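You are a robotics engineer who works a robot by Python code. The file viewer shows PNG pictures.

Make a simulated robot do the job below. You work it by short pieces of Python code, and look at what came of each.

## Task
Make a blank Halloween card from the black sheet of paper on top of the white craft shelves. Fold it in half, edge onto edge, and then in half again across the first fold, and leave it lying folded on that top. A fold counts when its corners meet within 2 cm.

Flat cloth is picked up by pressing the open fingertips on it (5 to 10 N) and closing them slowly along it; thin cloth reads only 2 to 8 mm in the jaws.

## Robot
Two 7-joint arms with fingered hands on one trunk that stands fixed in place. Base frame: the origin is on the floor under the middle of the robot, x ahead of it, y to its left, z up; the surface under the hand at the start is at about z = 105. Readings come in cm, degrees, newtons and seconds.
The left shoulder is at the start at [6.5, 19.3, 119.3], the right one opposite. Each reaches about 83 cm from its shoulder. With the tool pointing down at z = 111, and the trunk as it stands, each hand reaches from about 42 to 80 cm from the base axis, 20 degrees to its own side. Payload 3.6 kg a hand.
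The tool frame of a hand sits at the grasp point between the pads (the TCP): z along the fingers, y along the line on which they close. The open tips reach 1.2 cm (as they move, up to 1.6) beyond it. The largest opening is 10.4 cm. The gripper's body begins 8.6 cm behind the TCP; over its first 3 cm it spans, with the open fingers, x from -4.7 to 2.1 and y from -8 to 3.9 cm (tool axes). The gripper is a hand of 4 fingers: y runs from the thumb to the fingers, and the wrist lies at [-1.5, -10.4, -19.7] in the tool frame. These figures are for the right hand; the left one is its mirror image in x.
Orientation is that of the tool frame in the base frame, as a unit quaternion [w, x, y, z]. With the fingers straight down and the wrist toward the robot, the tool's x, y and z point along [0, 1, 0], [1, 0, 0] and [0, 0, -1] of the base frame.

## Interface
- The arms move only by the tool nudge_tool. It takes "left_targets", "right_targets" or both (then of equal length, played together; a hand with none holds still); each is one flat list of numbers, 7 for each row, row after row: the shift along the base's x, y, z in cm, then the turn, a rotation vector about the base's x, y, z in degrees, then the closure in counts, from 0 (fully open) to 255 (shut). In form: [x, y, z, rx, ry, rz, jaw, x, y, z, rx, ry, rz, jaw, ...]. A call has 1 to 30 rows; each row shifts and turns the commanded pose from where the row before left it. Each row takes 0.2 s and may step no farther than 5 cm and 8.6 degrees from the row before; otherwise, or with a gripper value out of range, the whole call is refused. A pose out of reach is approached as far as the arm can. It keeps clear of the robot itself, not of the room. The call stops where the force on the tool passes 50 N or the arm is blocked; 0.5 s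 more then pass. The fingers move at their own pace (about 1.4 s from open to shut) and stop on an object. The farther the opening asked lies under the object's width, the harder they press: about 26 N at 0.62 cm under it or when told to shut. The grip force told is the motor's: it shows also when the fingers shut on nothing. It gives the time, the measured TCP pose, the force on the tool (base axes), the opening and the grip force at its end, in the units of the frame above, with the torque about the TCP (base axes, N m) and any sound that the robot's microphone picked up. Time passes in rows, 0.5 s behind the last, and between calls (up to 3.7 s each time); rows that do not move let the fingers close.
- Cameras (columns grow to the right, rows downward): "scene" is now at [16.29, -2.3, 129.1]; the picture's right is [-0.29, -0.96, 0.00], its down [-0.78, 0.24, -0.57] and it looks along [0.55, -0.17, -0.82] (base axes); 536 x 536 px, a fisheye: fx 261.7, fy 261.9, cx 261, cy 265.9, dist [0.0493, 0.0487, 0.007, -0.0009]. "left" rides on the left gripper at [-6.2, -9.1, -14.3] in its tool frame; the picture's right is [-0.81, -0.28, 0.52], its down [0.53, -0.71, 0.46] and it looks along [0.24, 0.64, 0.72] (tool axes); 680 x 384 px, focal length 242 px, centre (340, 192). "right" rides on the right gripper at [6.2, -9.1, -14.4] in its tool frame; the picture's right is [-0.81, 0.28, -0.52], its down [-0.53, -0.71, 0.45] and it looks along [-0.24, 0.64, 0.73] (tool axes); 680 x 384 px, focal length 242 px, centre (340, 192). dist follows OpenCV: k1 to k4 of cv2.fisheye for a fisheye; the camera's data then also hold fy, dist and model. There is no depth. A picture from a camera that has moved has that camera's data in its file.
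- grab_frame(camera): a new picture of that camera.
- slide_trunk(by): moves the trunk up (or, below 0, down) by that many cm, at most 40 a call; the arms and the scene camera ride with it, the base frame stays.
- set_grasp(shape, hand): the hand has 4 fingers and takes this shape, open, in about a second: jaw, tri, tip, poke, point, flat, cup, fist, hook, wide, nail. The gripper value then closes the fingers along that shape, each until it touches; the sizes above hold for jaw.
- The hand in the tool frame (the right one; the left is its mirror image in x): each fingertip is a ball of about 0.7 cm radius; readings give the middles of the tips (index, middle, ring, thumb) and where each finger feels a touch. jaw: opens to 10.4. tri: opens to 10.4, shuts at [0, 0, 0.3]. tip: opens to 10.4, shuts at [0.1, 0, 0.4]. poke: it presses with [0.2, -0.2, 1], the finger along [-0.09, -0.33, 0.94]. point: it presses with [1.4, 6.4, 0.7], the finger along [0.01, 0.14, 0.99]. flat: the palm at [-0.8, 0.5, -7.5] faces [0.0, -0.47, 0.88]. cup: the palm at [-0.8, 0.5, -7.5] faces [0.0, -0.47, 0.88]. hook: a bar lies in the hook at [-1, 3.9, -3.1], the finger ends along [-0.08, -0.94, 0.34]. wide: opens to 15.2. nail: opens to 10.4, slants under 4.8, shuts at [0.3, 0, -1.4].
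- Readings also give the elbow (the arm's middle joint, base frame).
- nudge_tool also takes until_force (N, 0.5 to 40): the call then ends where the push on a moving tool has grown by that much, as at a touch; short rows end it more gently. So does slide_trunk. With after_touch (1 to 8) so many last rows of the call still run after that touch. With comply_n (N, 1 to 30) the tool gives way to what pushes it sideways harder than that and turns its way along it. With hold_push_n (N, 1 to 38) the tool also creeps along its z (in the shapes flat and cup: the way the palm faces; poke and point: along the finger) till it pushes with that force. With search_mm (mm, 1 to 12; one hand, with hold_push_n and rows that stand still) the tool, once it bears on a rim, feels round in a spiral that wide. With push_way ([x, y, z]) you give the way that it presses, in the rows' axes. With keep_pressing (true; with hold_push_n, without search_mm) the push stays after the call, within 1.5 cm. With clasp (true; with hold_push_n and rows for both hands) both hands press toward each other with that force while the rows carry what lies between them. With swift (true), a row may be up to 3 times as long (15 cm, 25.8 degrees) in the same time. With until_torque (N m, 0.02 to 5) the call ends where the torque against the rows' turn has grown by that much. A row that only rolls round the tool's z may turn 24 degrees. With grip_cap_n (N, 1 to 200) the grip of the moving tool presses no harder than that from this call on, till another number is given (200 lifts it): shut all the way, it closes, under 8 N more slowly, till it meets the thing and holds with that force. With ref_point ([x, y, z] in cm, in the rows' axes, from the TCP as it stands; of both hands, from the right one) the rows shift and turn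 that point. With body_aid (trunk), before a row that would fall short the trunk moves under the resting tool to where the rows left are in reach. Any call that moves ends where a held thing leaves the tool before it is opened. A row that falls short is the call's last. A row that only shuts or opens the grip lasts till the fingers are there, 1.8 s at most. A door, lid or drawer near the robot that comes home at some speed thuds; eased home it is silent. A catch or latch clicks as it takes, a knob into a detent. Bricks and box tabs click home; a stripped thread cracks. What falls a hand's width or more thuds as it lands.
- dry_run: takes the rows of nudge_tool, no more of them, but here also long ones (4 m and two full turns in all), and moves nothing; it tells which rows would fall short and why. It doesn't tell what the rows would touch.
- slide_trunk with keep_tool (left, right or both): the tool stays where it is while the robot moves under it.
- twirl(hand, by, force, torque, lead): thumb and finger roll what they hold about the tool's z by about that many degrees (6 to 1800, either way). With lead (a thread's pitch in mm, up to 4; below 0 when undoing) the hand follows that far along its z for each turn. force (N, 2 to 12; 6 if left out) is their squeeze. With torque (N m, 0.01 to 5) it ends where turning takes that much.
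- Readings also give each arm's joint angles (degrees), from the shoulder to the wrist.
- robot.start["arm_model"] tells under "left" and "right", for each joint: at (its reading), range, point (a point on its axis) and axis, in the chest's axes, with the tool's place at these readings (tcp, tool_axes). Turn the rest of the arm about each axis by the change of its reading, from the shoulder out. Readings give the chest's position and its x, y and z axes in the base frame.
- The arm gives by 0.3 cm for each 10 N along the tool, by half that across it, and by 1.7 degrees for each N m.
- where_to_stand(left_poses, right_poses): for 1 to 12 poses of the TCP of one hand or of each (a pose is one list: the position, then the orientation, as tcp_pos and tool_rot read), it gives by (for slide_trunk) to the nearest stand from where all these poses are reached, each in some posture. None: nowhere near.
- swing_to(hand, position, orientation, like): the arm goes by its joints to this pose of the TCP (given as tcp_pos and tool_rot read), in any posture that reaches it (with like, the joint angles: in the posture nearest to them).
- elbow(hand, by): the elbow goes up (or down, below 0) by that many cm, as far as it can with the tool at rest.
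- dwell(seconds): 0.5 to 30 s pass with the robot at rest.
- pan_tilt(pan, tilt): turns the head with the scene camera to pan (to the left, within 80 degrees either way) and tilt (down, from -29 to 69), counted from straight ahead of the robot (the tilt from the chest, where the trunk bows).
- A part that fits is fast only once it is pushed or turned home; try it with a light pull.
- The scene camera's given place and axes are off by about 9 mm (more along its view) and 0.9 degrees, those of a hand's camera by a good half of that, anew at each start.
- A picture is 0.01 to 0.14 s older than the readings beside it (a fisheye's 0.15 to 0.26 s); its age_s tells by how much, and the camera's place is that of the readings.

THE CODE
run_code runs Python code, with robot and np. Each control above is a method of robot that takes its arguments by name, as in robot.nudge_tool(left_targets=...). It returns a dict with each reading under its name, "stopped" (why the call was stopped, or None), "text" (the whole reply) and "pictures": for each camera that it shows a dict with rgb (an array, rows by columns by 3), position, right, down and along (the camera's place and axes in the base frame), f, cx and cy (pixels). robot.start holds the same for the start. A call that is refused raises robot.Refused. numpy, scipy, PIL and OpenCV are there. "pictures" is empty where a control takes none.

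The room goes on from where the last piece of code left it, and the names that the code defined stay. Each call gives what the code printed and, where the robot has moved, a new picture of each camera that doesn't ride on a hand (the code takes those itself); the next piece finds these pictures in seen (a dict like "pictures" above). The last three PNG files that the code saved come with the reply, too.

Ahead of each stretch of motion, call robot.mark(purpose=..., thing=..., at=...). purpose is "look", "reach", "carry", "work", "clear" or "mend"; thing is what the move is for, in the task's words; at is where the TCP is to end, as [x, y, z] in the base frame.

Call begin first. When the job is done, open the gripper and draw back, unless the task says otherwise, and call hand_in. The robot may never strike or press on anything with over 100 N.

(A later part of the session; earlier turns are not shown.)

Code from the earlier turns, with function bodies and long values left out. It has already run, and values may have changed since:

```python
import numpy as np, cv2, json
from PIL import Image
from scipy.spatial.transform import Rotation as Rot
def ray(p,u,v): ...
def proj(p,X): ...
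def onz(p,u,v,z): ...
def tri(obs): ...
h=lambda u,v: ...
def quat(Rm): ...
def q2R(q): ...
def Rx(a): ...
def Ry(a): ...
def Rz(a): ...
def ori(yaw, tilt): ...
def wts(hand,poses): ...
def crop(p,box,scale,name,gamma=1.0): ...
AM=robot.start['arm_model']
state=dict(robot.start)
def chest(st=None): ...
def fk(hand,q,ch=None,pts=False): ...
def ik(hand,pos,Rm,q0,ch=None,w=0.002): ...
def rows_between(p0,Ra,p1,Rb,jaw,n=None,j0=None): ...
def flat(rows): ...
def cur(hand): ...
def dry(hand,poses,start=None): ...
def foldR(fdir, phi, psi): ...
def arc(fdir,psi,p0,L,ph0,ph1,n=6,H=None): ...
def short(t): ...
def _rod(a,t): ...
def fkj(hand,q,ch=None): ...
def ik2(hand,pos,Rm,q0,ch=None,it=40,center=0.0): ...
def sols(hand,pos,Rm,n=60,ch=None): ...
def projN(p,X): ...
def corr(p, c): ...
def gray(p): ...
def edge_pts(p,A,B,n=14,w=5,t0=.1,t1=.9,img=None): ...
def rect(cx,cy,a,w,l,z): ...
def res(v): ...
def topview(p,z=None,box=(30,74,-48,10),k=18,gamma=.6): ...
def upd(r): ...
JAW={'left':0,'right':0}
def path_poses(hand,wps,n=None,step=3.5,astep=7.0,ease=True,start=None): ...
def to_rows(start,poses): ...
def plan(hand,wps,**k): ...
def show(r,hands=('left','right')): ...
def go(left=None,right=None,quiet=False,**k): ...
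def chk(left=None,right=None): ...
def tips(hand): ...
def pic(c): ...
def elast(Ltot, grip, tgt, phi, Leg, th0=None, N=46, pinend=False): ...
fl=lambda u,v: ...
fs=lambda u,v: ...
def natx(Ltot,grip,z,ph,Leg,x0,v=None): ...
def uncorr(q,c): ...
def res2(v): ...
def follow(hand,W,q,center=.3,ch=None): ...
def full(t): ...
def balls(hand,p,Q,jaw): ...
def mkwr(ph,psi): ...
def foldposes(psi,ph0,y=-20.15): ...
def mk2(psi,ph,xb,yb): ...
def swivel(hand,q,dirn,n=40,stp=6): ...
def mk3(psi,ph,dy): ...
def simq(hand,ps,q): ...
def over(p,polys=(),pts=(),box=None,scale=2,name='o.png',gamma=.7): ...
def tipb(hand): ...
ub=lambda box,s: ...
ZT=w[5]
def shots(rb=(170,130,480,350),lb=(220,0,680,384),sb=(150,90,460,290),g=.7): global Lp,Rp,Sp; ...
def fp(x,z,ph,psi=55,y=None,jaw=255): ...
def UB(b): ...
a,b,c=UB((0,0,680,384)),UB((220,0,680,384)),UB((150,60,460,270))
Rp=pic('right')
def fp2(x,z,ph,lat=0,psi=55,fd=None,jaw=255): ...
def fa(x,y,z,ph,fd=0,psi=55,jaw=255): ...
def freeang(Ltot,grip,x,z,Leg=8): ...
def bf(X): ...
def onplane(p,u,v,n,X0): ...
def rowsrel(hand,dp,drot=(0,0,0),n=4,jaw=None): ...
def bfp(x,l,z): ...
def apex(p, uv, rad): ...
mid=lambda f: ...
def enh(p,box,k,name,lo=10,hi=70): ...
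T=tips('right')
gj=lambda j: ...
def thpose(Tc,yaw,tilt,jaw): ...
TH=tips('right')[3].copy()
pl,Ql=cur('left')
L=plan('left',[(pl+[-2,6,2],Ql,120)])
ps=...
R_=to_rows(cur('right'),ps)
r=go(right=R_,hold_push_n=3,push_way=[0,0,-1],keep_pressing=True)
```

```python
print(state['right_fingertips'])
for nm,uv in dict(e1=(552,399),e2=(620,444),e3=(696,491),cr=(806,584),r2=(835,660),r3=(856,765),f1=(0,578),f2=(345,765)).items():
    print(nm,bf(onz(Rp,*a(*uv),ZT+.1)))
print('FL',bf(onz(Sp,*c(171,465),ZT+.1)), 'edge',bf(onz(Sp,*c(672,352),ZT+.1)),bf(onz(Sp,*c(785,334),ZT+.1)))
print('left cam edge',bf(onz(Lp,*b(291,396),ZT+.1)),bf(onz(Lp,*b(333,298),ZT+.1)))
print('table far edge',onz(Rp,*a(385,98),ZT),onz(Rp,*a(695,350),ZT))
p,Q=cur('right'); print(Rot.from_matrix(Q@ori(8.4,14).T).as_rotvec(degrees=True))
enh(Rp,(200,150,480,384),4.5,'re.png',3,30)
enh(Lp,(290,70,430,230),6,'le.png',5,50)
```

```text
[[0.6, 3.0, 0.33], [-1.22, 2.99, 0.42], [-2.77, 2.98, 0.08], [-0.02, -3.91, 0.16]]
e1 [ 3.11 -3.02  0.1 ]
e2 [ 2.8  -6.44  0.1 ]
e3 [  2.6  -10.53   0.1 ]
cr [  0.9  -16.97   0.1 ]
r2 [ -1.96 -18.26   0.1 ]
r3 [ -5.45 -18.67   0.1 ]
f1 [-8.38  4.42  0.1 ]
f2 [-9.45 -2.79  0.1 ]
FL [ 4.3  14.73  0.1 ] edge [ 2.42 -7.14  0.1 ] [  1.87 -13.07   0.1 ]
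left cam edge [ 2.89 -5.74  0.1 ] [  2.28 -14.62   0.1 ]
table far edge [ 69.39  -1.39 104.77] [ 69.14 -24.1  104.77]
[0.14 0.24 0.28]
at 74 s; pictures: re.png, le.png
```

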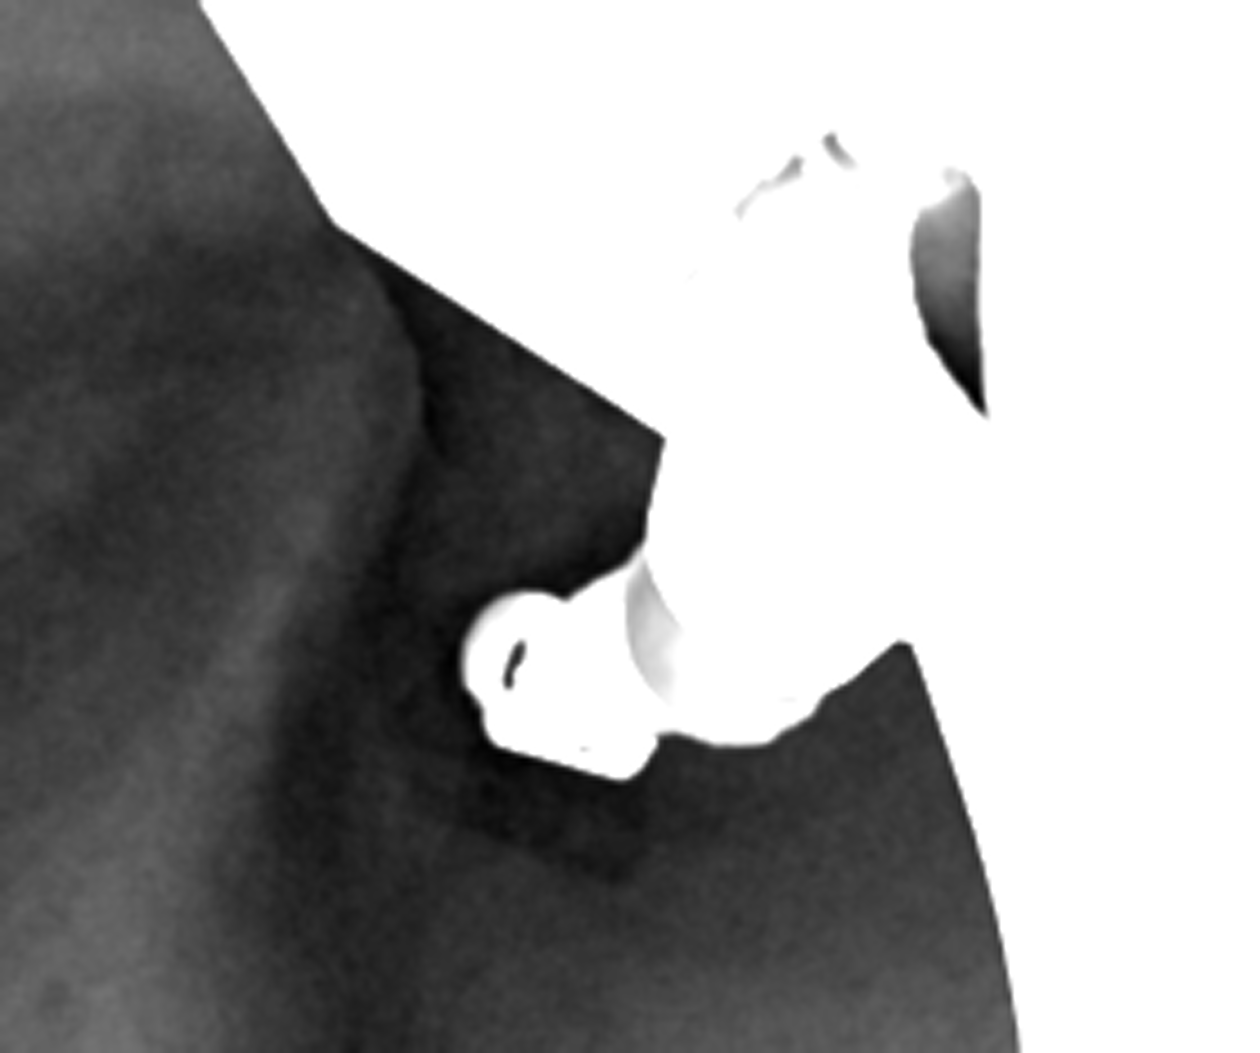

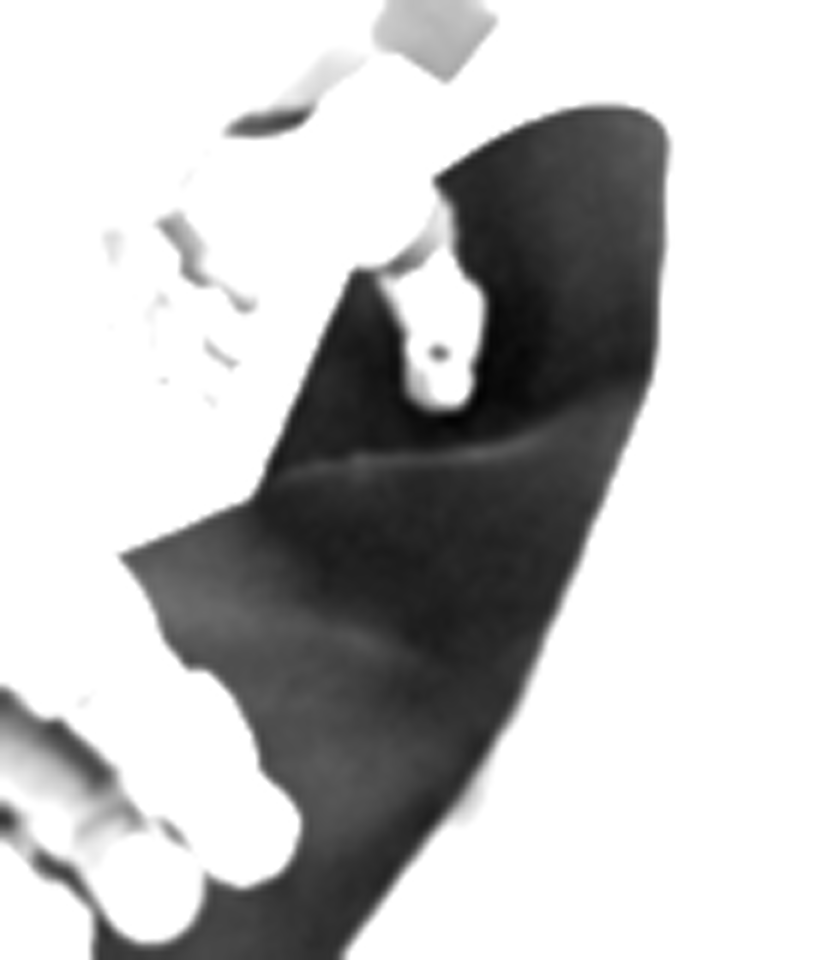

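```python
p,Q=cur('right'); print(bf(p))
Qe=ori(6.3,0.5); pe=bfp(-0.72,-8.2,106.15-ZT)
ps=path_poses('right',[(pe,Qe,158)],n=5)[1]
ps=[(x[0],x[1],j) for x,j in zip(ps,(143,150,158,158,158))]
ps=[(x[0],x[1],j) for x,j in zip(ps,(143,158,158,158,158))]+[(pe,Qe,158)]*2
R_=to_rows((p,Q),ps); print(np.array(R_)); print(full(chk(right=R_)))
robot.mark(purpose='mend',thing='black sheet of paper',at=list(map(float,pe)))
r=go(right=R_,hold_push_n=6,push_way=[0,0,-1],keep_pressing=True)
print([bf(t) for t in tips('right')], r['right_ft_torque'],r['right_fingertips'])
shots(rb=(0,0,680,384), lb=(220,0,680,384), sb=(150,60,460,270))
```

```text
[ 0.07 -8.12  2.33]
[[ -0.12  -0.04  -0.15  -0.31   2.12  -0.38 143.  ]
 [ -0.17  -0.05  -0.21  -0.42   2.88  -0.52 158.  ]
 [ -0.18  -0.05  -0.23  -0.45   3.13  -0.56 158.  ]
 [ -0.17  -0.05  -0.21  -0.42   2.88  -0.52 158.  ]
 [ -0.12  -0.04  -0.15  -0.31   2.12  -0.38 158.  ]
 [  0.     0.     0.     0.     0.     0.   158.  ]
 [  0.     0.     0.     0.     0.     0.   158.  ]]
every row is in reach
t 76.4 stopped None
  right [55.28, -25.53, 106.33] [0.005, 0.67, 0.742, 0.006] F [1.7, -0.6, 6.6] gap 4.09 0.0 q [-28.3, 118.7, 59.2, 108.4, 79.8, -56.4, 44.9]
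   > left_mean force: [0.36, 0.31, -0.28]
   > right_mean force: [1.66, 0.4, 5.27]
   > right joints allow a turn about the tool's z of: [100.0, -120.0]
[array([ 1.92, -7.81,  1.27]), array([ 1.92, -9.53,  1.26]), array([  1.84, -11.21,   1.55]), array([-3.55, -7.93,  1.19])] [0.01, 0.15, -0.04] [[0.59, 2.56, 0.33], [-1.13, 2.69, 0.34], [-2.81, 2.75, 0.05], [0.03, -2.89, 0.32]]
at 76 s; pictures: scene, r.png, l.png, s.png
```

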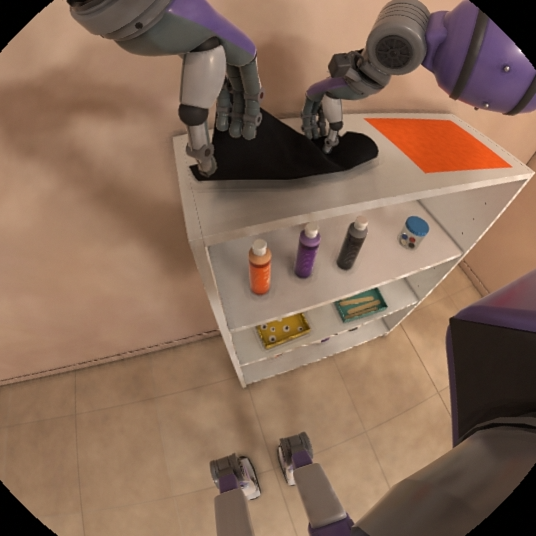

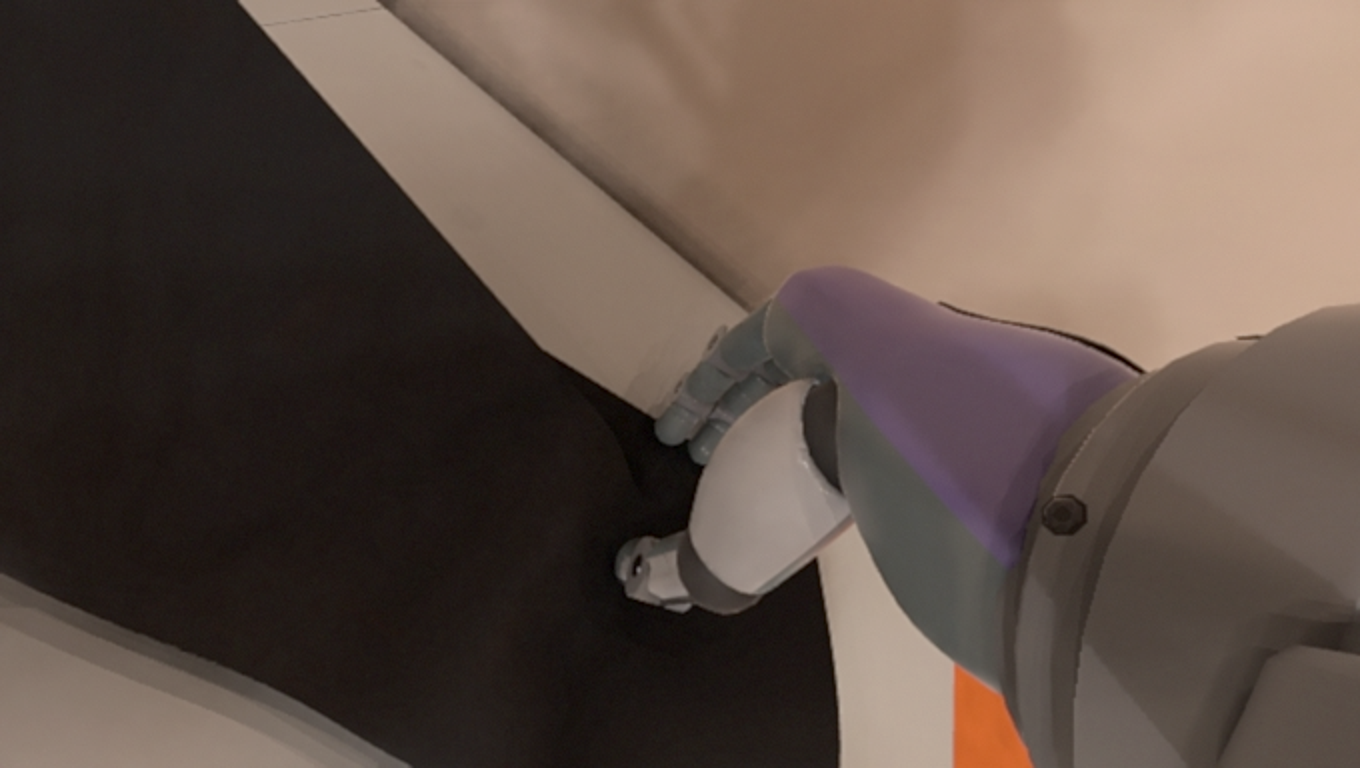

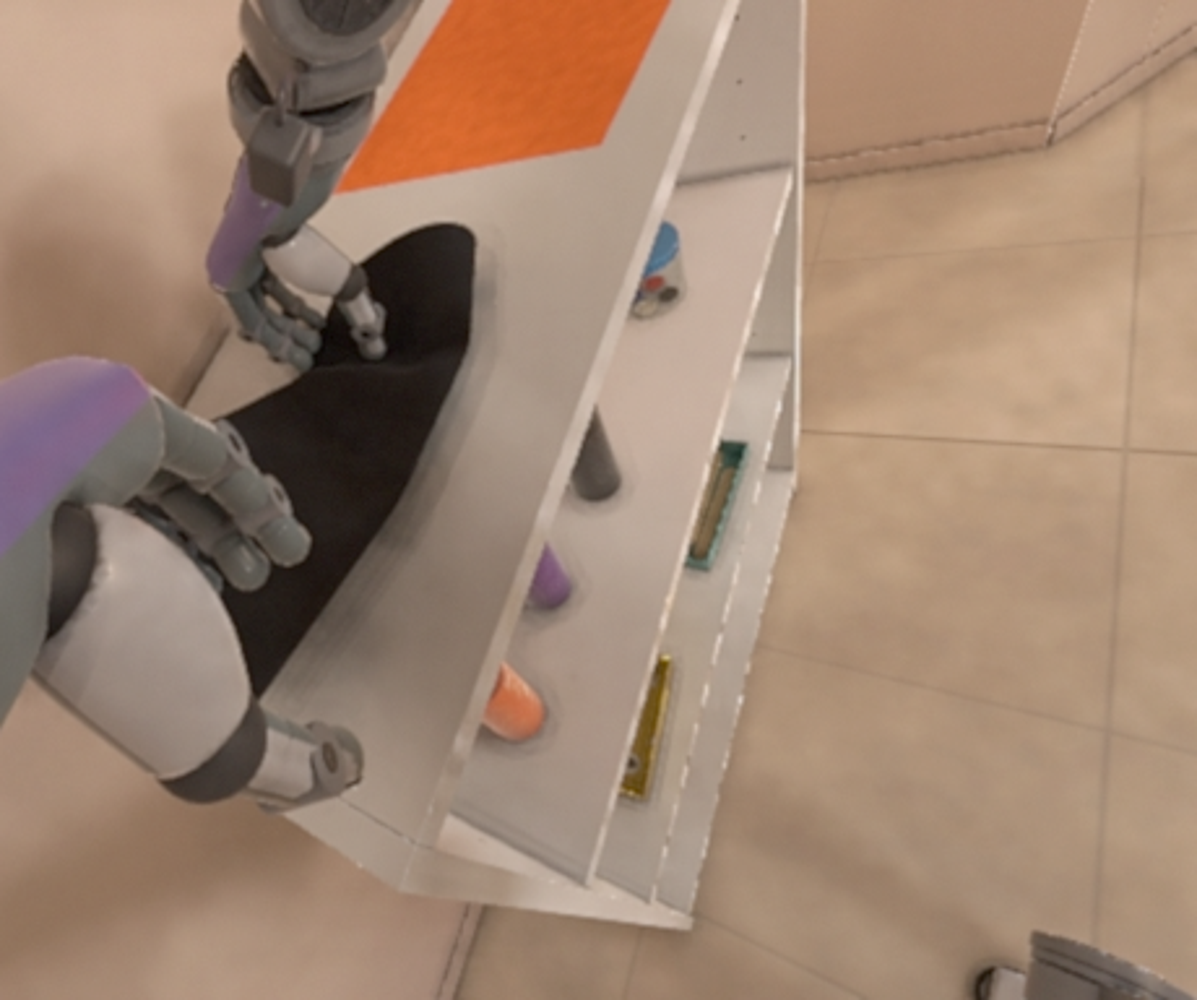

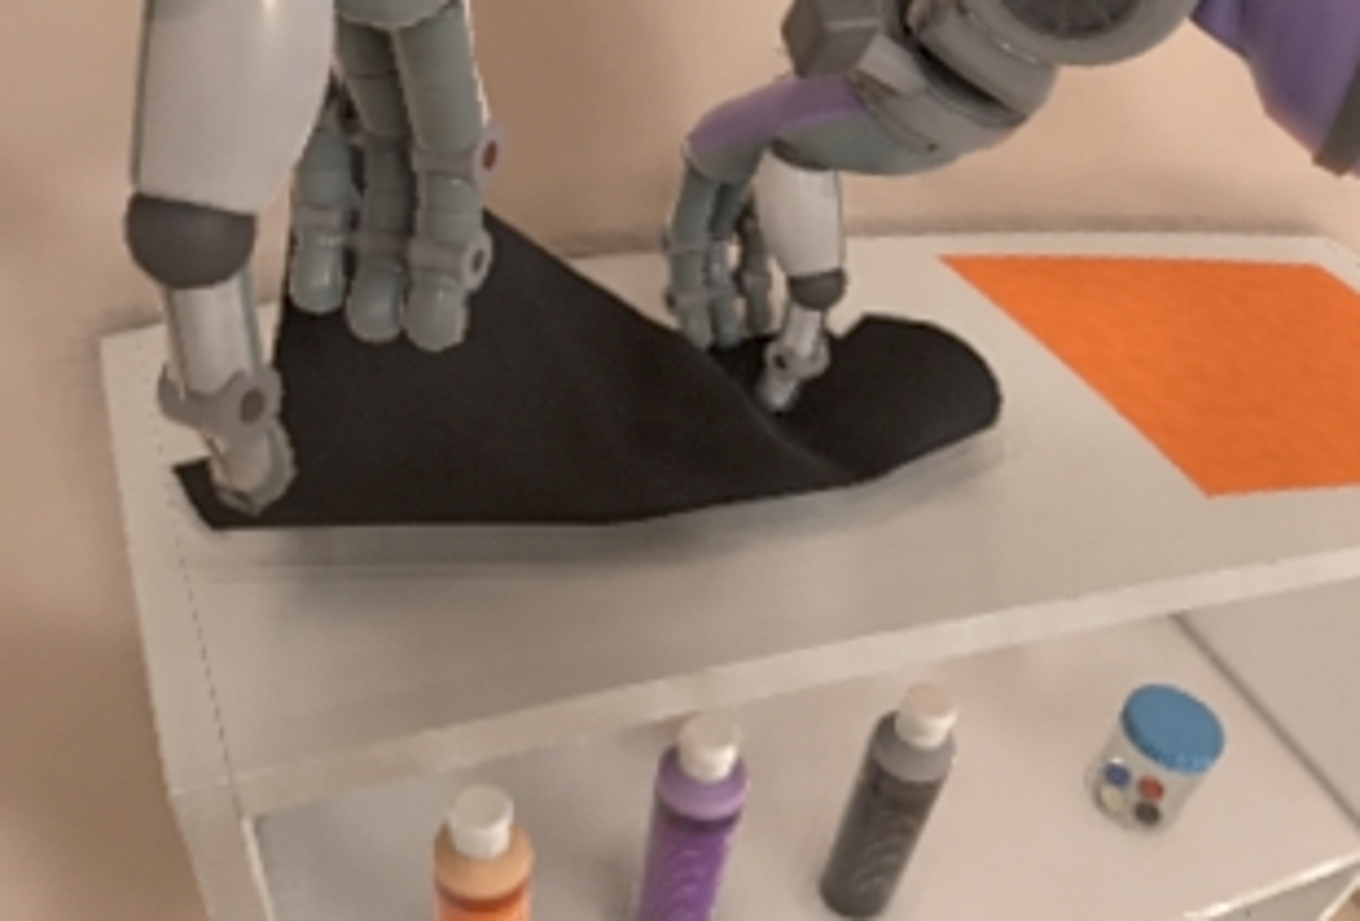

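```python
for nm,uv in dict(e1=(545,350),e2=(600,384),e3=(655,418),cr=(818,558)).items():
    print(nm,bf(onz(Rp,*a(*uv),ZT+.1)))
print('table far edge',onz(Rp,*a(385,8),ZT),onz(Rp,*a(740,305),ZT))
T=tips('right')
over(Rp,pts=list(T)+[np.r_[t[:2],ZT+.1] for t in T],box=(260,150,420,310),scale=6,name='o.png',gamma=.45)
print(tri([(Rp,*a(818,558)),(Sp,*c(868,316))]), bf(tri([(Rp,*a(818,558)),(Sp,*c(868,316))])[0]))
```

```text
e1 [ 3.2  -2.23  0.1 ]
e2 [ 3.02 -4.83  0.1 ]
e3 [ 2.83 -7.61  0.1 ]
cr [  0.27 -17.14   0.1 ]
table far edge [ 69.31  -1.9  104.77] [ 69.32 -25.51 104.77]
(array([ 56.52, -32.65, 106.62]), [0.05, 0.05]) [ -0.74 -15.42   1.85]
at 76 s; pictures: o.png
```

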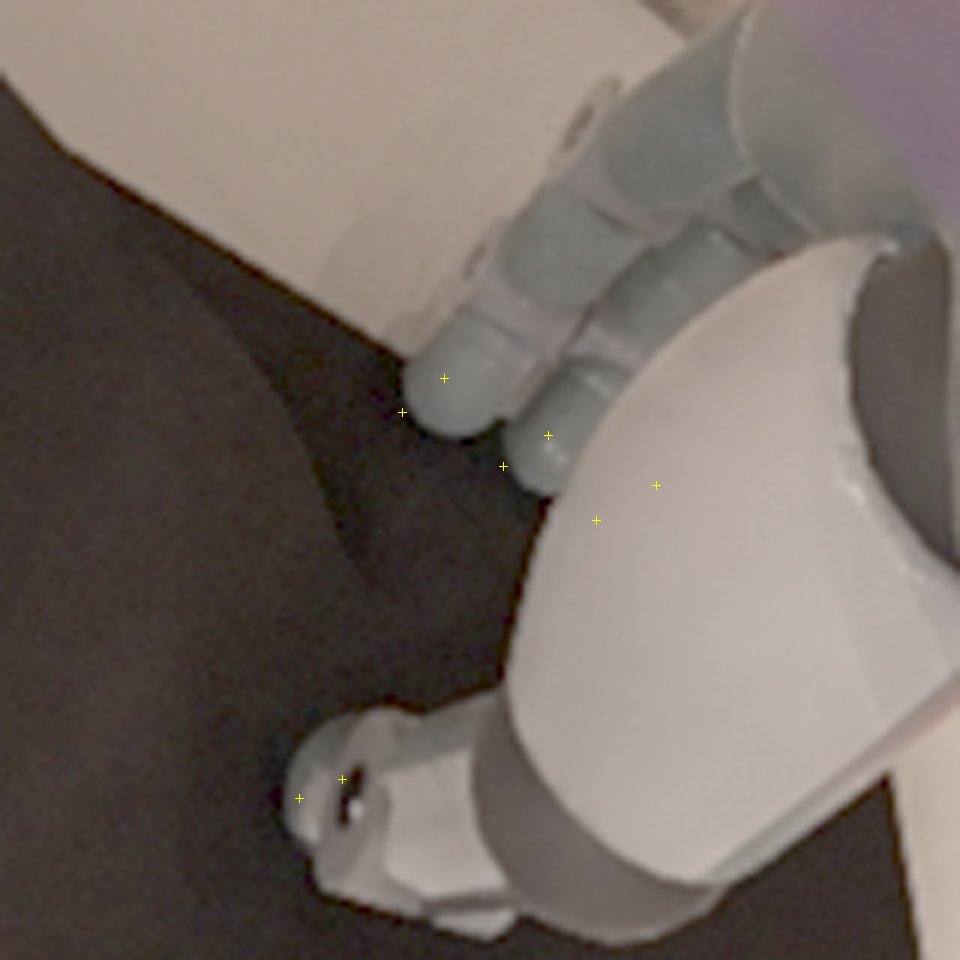

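```python
def pitch(yaw,d): return list(np.array(Rz(yaw)@[0,1,0])*d)   # d>0 lowers the fingers side
f6=Rz(6.3)@[1,0,0]
rows=[list(f6*.08+[0,0,-.07])+pitch(6.3,1.6)+[148] for i in range(3)]+[[0]*6+[148]]*2
robot.mark(purpose='mend',thing='black sheet of paper',at=list(map(float,cur('right')[0]+f6*2)))
r=go(right=rows,hold_push_n=7,push_way=[0,0,-1],keep_pressing=True)
print([bf(t) for t in tips('right')], r['right_ft_torque'],r['right_fingertips'])
Rp=pic('right'); T=tips('right')
over(Rp,pts=list(T)+[np.r_[t[:2],ZT+.1] for t in T],box=(260,150,420,310),scale=6,name='o.png',gamma=.45)
```

```text
t 77.9 stopped None
  right [55.62, -25.46, 106.17] [-0.021, 0.669, 0.743, -0.022] F [2.5, 1.5, 6.6] gap 3.28 2.3 q [-28.7, 121.9, 59.4, 103.6, 85.8, -58.7, 40.8]
   > left_mean force: [0.31, -0.42, -0.2]
   > right_mean force: [1.14, 0.09, 7.64]
   > right joints allow a turn about the tool's z of: [90.0, -110.0]
[array([ 1.9 , -7.82,  0.91]), array([ 1.85, -9.44,  0.89]), array([  1.33, -11.04,   1.19]), array([-2.35, -7.96,  1.37])] [0.07, -0.13, -0.01] [[0.53, 2.23, 0.35], [-1.09, 2.3, 0.37], [-2.72, 1.89, 0.09], [0.07, -2.02, 0.15]]
at 78 s; pictures: scene, o.png
```

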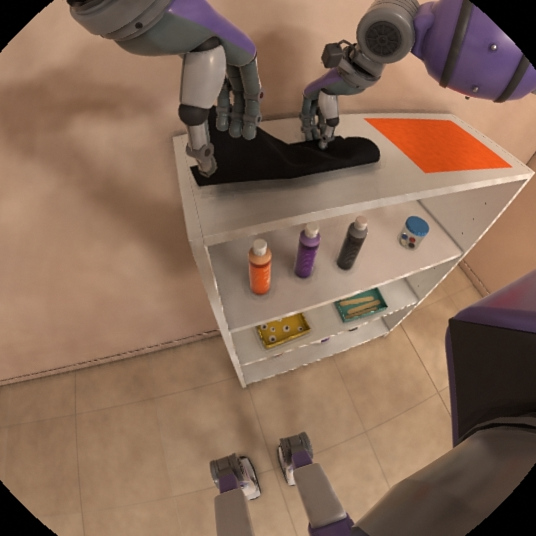

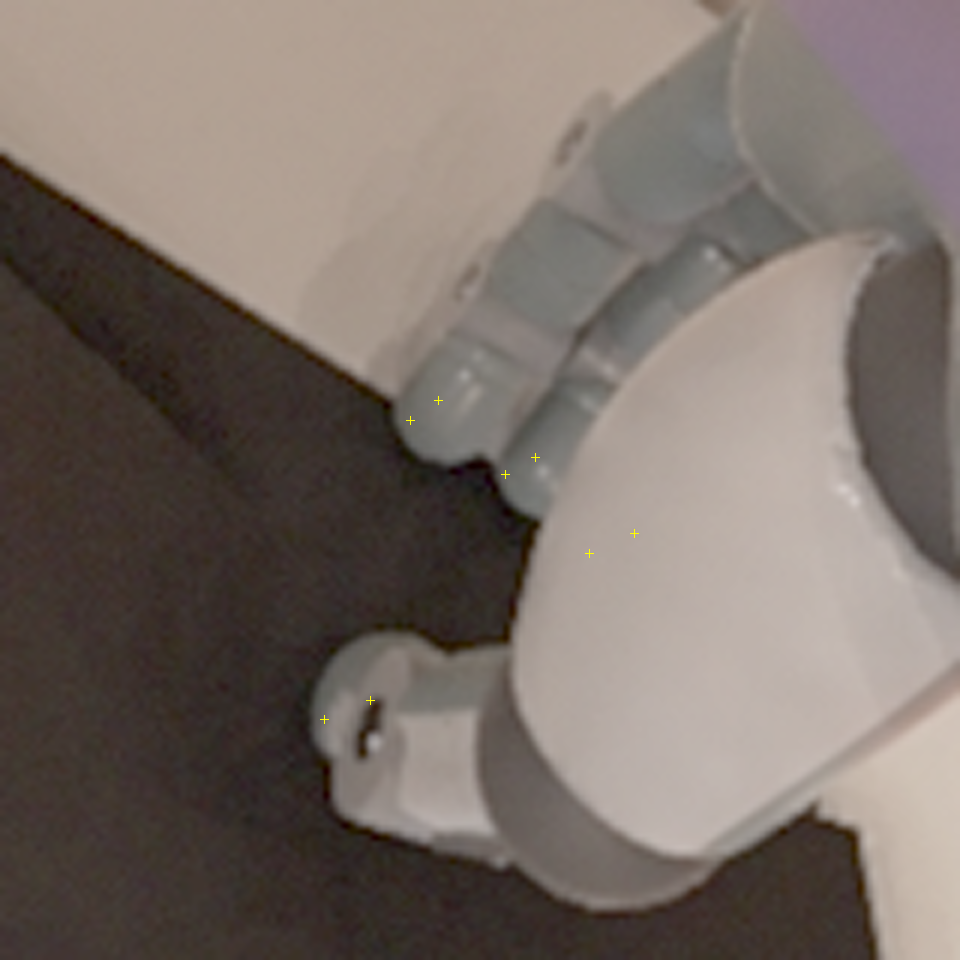

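```python
print(r['text'])
shots(rb=(0,0,680,384), lb=(220,0,680,384), sb=(150,60,460,270))
```

```text
time: 77.9
left_tcp_pos: [39.69, -6.17, 116.39]
left_tool_rot: [0.017, 0.918, 0.397, 0.008]
left_contact_force: [-0.4, 0.7, -0.2]
left_mean force: [0.31, -0.42, -0.2]
left_ft_torque: [0.03, -0.02, 0.0]
left_finger_gap: 5.44
left_grip_force: 0.0
left_shape: jaw
left_fingertips: [[-0.6, 3.37, 0.44], [1.11, 3.5, 0.34], [2.79, 3.61, 0.03], [0.05, -3.56, 0.24]]
left_joint angles: [152.0, 28.0, -92.0, 119.5, -87.0, 62.6, -124.5]
left_elbow: [30.4, 31.26, 135.16]
right_tcp_pos: [55.62, -25.46, 106.17]
right_tool_rot: [-0.021, 0.669, 0.743, -0.022]
right_contact_force: [2.5, 1.5, 6.6]
right_mean force: [1.14, 0.09, 7.64]
right_still pressing with: 7
right_ft_torque: [0.07, -0.13, -0.01]
right_finger_gap: 3.28
right_grip_force: 2.3
right_shape: jaw
right_fingertips: [[0.53, 2.23, 0.35], [-1.09, 2.3, 0.37], [-2.72, 1.89, 0.09], [0.07, -2.02, 0.15]]
right_touch: [[0.99, 2.29, 1.04], -, -, -]
right_joint angles: [-28.7, 121.9, 59.4, 103.6, 85.8, -58.7, 40.8]
right_elbow: [22.5, -44.35, 127.75]
right joints allow a turn about the tool's z of: [90.0, -110.0]
trunk travel left (down, up): [-41.8, 11.8]
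chest position: [4.93, -0.07, 119.46]
chest axes: [[0.8936, -0.0001, -0.4489], [0.0, 1.0, -0.0002], [0.4489, 0.0002, 0.8936]]
head pan, tilt: [-16.8, 54.9]
at 78 s; pictures: r.png, l.png, s.png
```

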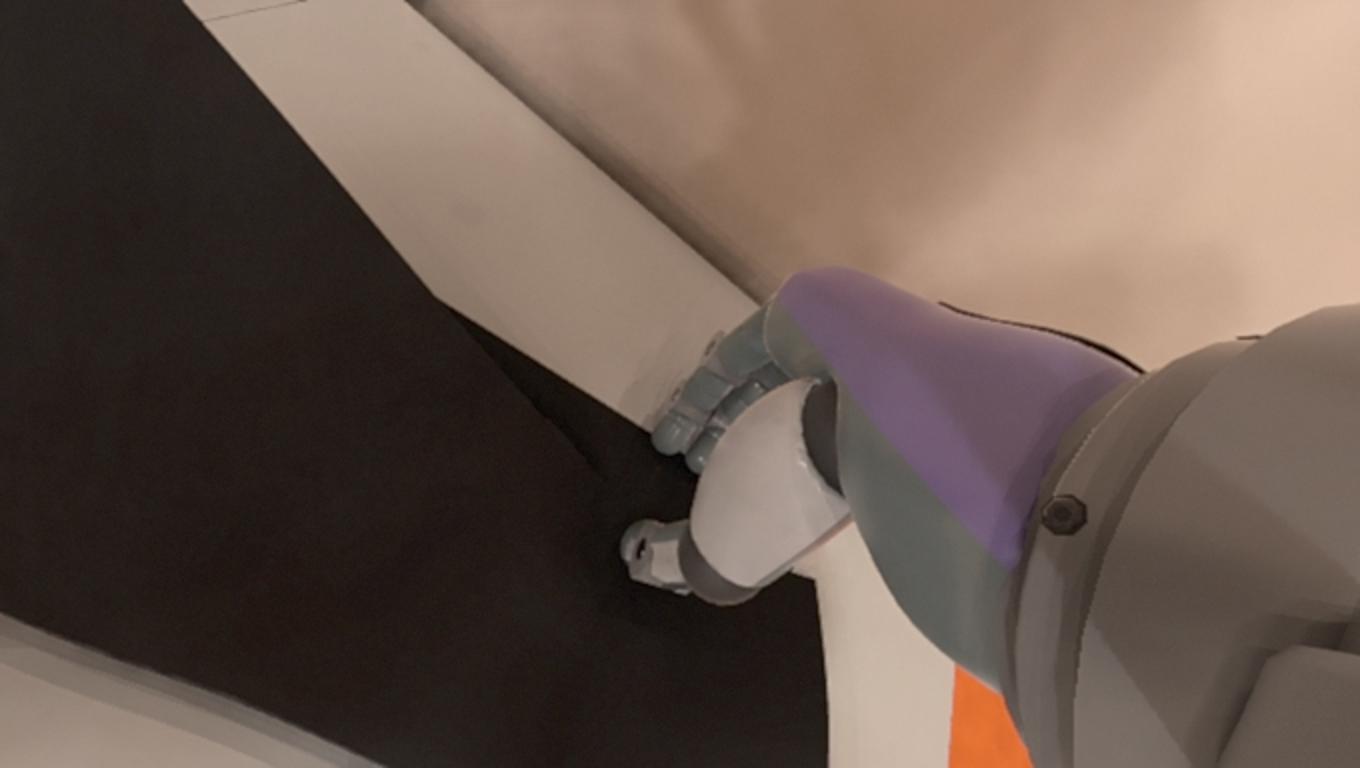

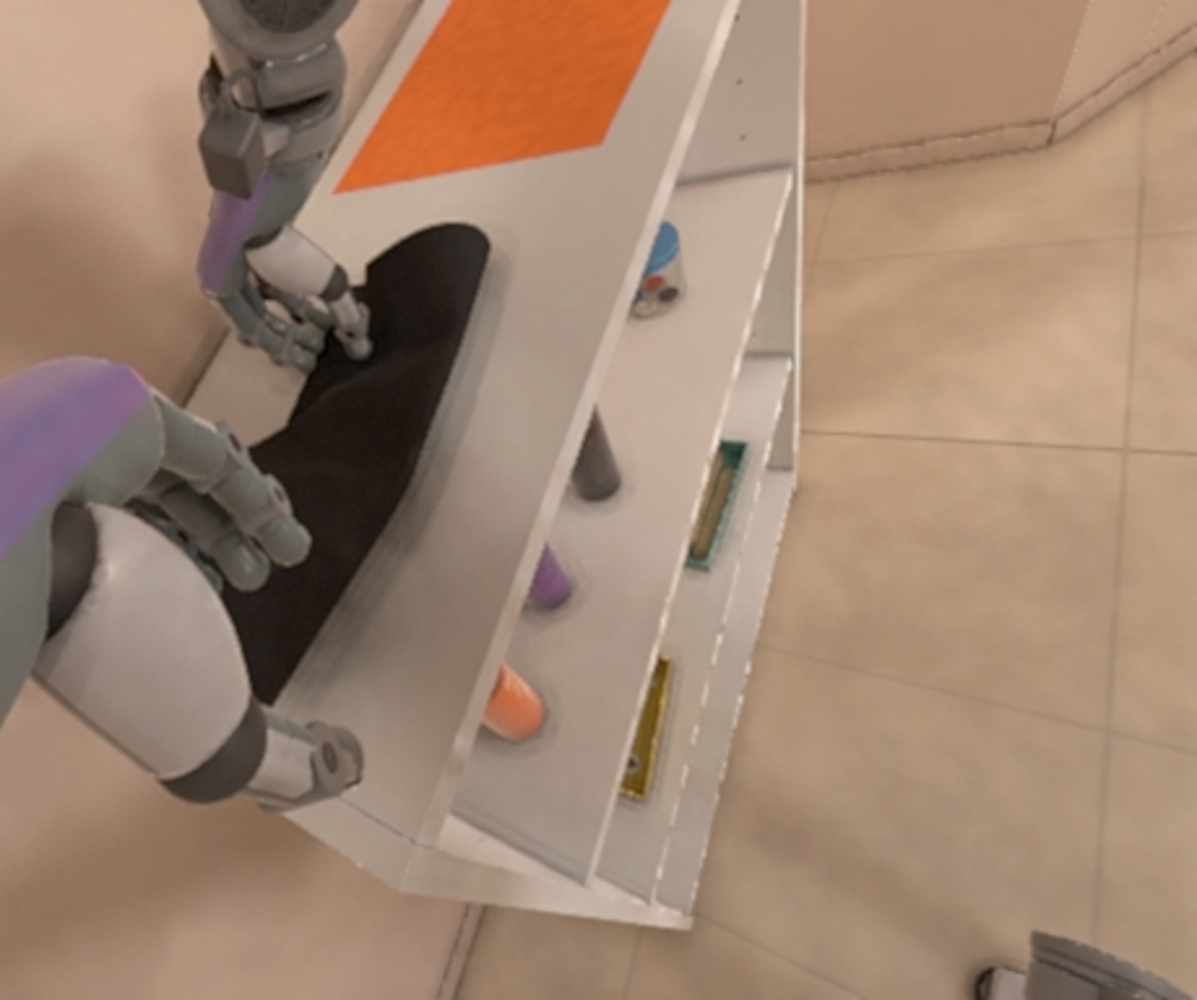

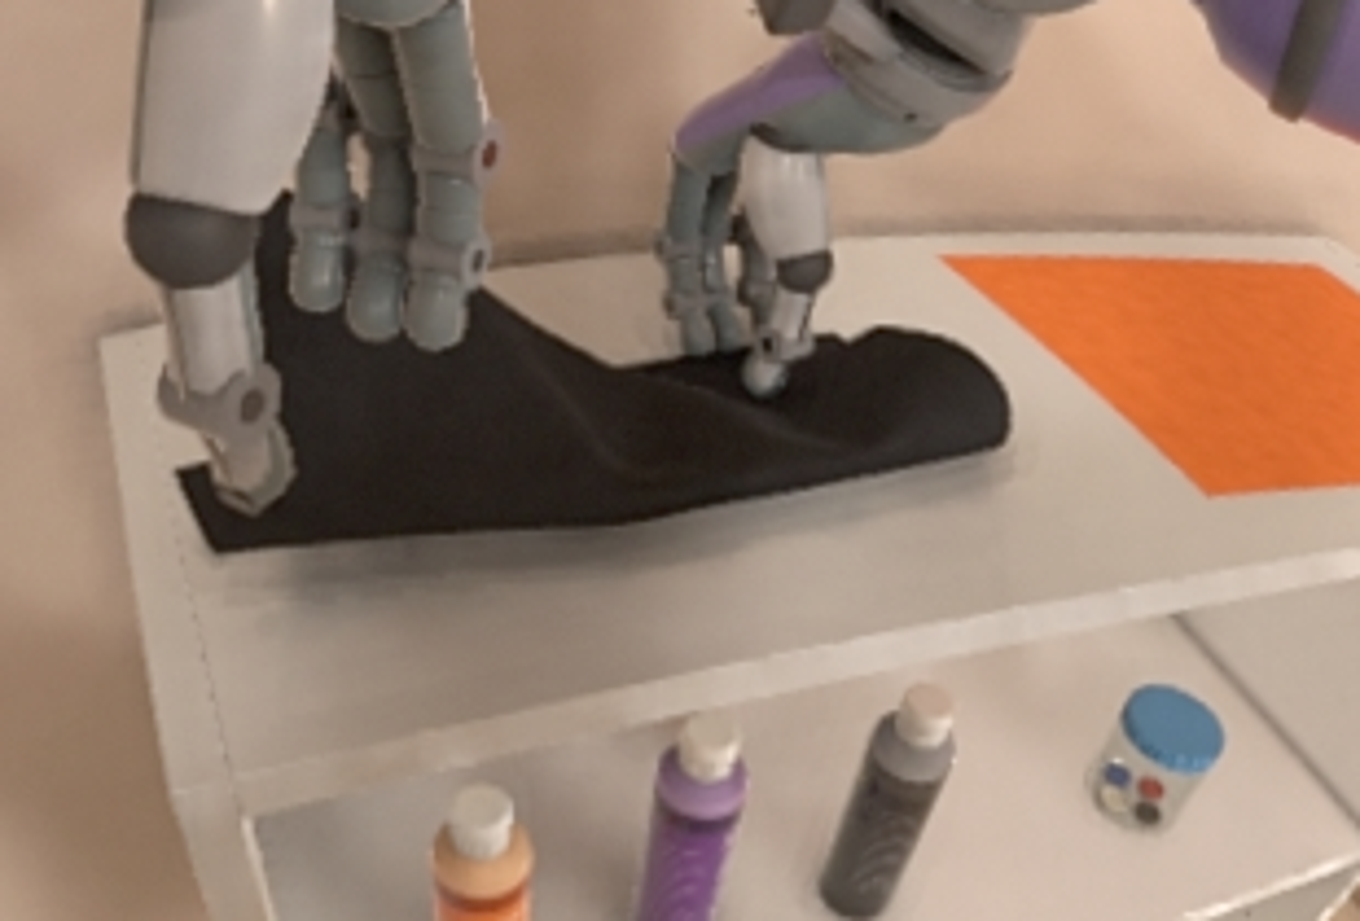

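```python
print('flap R corner',bf(tri([(Rp,*a(816,579)),(Sp,*c(880,327)),(Lp,*b(366,266))])[0]),'FR',bf(onz(Sp,*c(836,337),ZT+.1)))
for nm,uv in dict(e1=(440,300),e3=(650,431),fe=(600,470)).items():
    print(nm,bf(onz(Rp,*a(*uv),ZT+.1)),bf(onz(Rp,*a(*uv),ZT+.8)))
rows=[[0,0,-.05]+pitch(6.3,-1.5)+[148] for i in range(2)]+[[0]*6+[148]]*2
r=go(right=rows,hold_push_n=7,push_way=[0,0,-1],keep_pressing=True)
print([bf(t) for t in tips('right')], r['right_ft_torque'],r['right_fingertips'])
shots(rb=(0,0,680,384), lb=(220,0,680,384), sb=(150,60,460,270))
enh(Rp,(200,150,480,384),4.5,'re.png',3,30)
```

```text
flap R corner [ -1.06 -15.75   1.36] FR [  0.75 -15.19   0.1 ]
e1 [2.88 1.95 0.1 ] [2.44 1.8  0.8 ]
e3 [ 2.13 -7.44  0.1 ] [ 1.72 -7.2   0.8 ]
fe [-0.39 -6.05  0.1 ] [-0.7  -5.87  0.8 ]
t 79.3 stopped None
  right [55.66, -25.58, 106.23] [-0.003, 0.669, 0.743, -0.004] F [0.8, 0.1, 7.1] gap 2.99 0.2 q [-28.3, 120.2, 58.9, 106.4, 82.0, -56.8, 43.3]
   > left_mean force: [0.47, 0.28, -0.01]
   > right_mean force: [1.81, 0.52, 6.35]
   > right joints allow a turn about the tool's z of: [100.0, -110.0]
[array([ 1.79, -7.87,  1.05]), array([ 1.7 , -9.57,  1.07]), array([  0.95, -11.23,   1.34]), array([-2.59, -8.1 ,  1.17])] [0.01, -0.09, 0.0] [[0.6, 2.07, 0.39], [-1.1, 2.11, 0.37], [-2.81, 1.49, 0.11], [0.03, -2.28, 0.31]]
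at 79 s; pictures: scene, l.png, s.png, re.png
```

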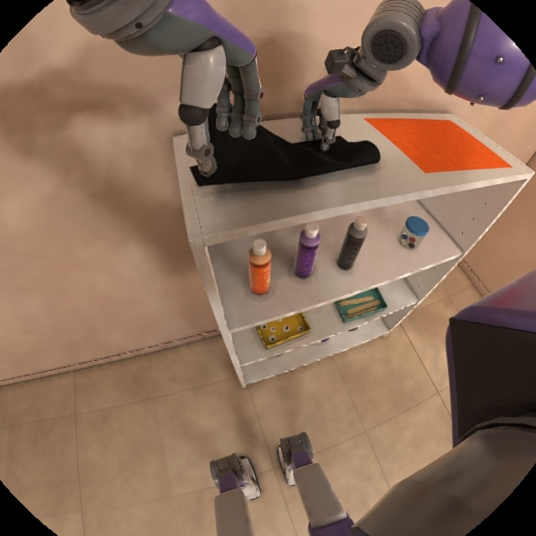

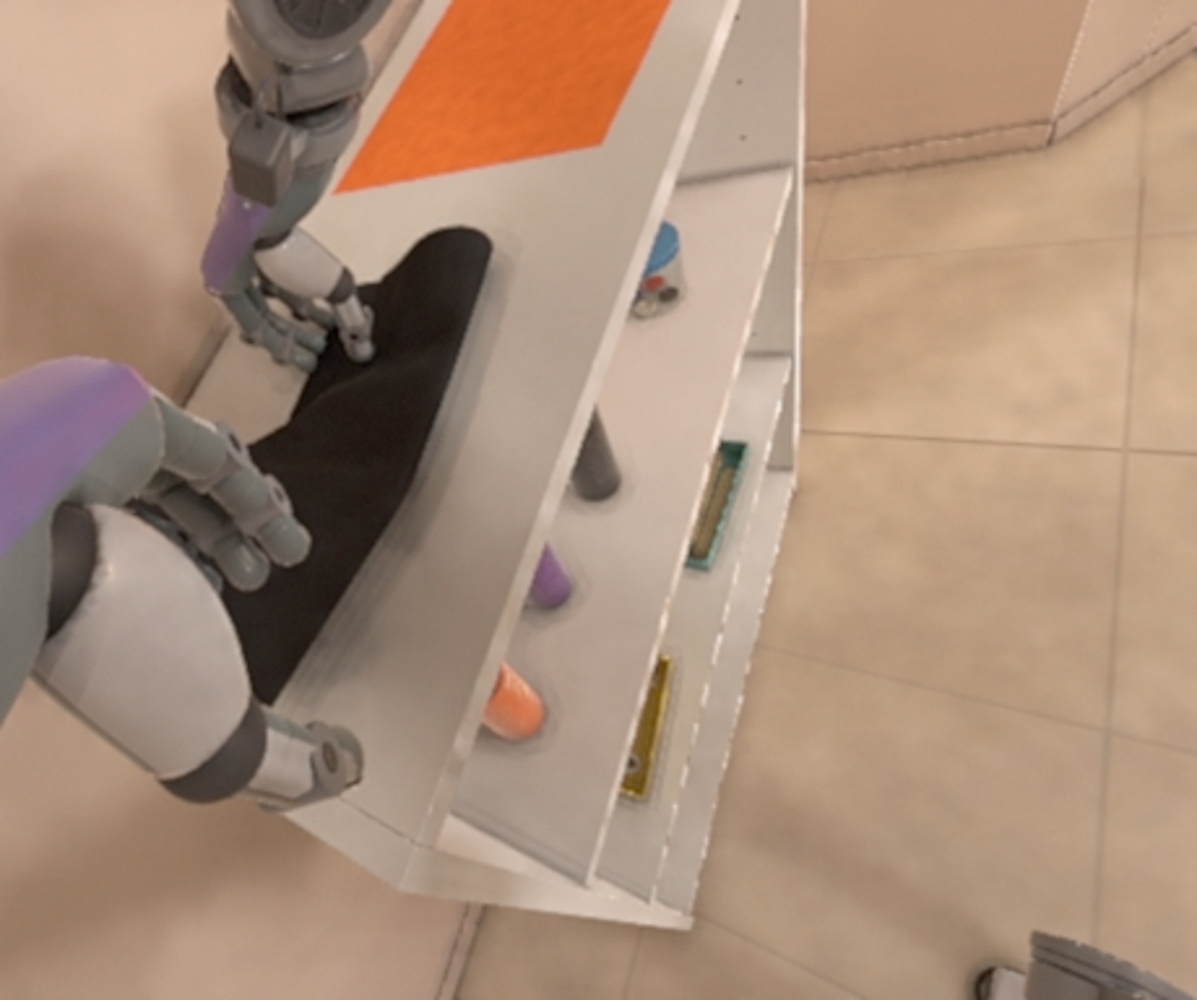

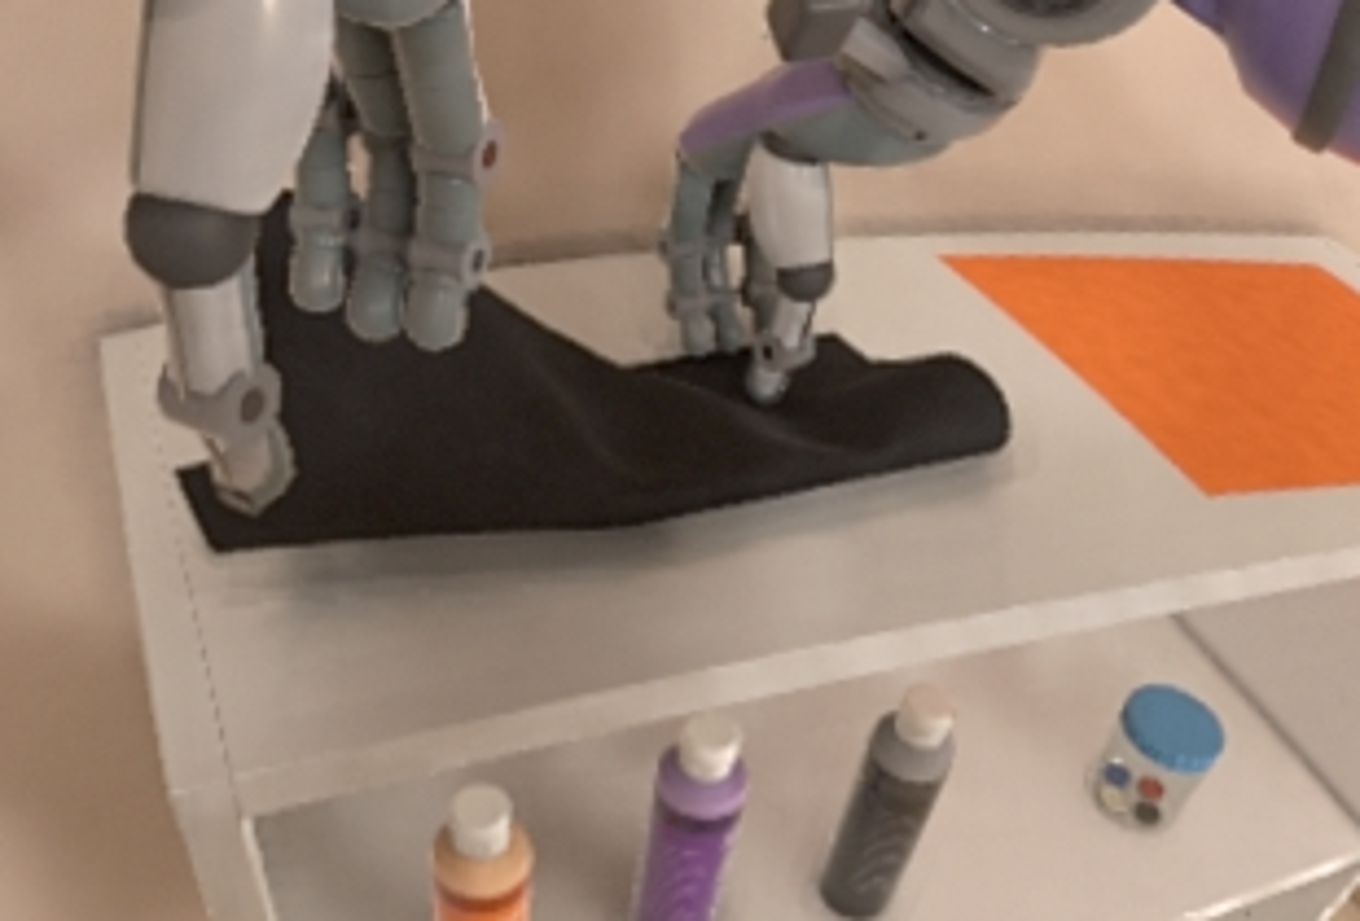

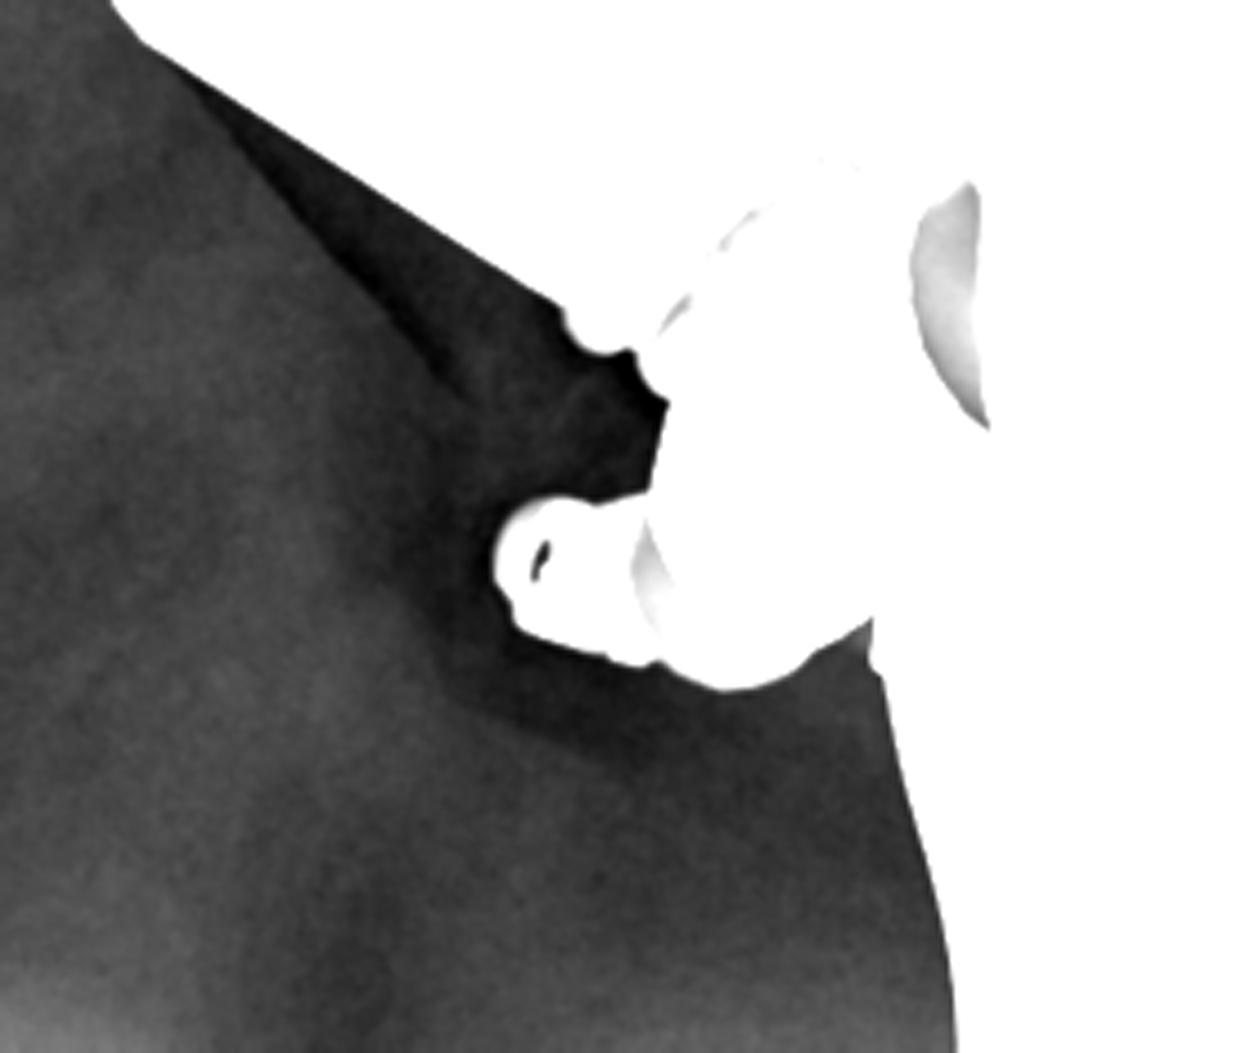

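```python
rows=[list(f6*.3)+pitch(6.3,-.3)+[j] for j in (195,207,219,231,243,255)]+[[0]*6+[255]]*2
robot.mark(purpose='work',thing='black sheet of paper',at=list(map(float,cur('right')[0]+f6*1.8)))
r=go(right=rows,hold_push_n=7,push_way=[0,0,-1],keep_pressing=True)
print([bf(t) for t in tips('right')], r['right_ft_torque'],r['right_fingertips'])
shots(rb=(0,0,680,384), lb=(220,0,680,384), sb=(150,60,460,270))
```

```text
t 81.4 stopped None
  right [57.33, -25.37, 106.02] [0.007, 0.669, 0.743, 0.005] F [-0.9, -1.2, 8.7] gap 0.73 12.3 q [-29.7, 122.1, 58.7, 103.7, 81.0, -54.3, 43.5]
   > left_mean force: [-0.07, -0.18, -0.16]
   > right_mean force: [-1.16, -1.22, 7.86]
   > right joints allow a turn about the tool's z of: [90.0, -110.0]
[array([ 1.91, -7.88,  1.04]), array([ 1.86, -9.58,  1.1 ]), array([  1.62, -11.26,   1.28]), array([ 0.94, -8.22,  1.27])] [0.0, -0.01, -0.02] [[0.57, 0.5, 0.22], [-1.13, 0.58, 0.16], [-2.83, 0.47, -0.01], [0.15, -0.44, -0.03]]
at 81 s; pictures: scene, r.png, l.png, s.png
```

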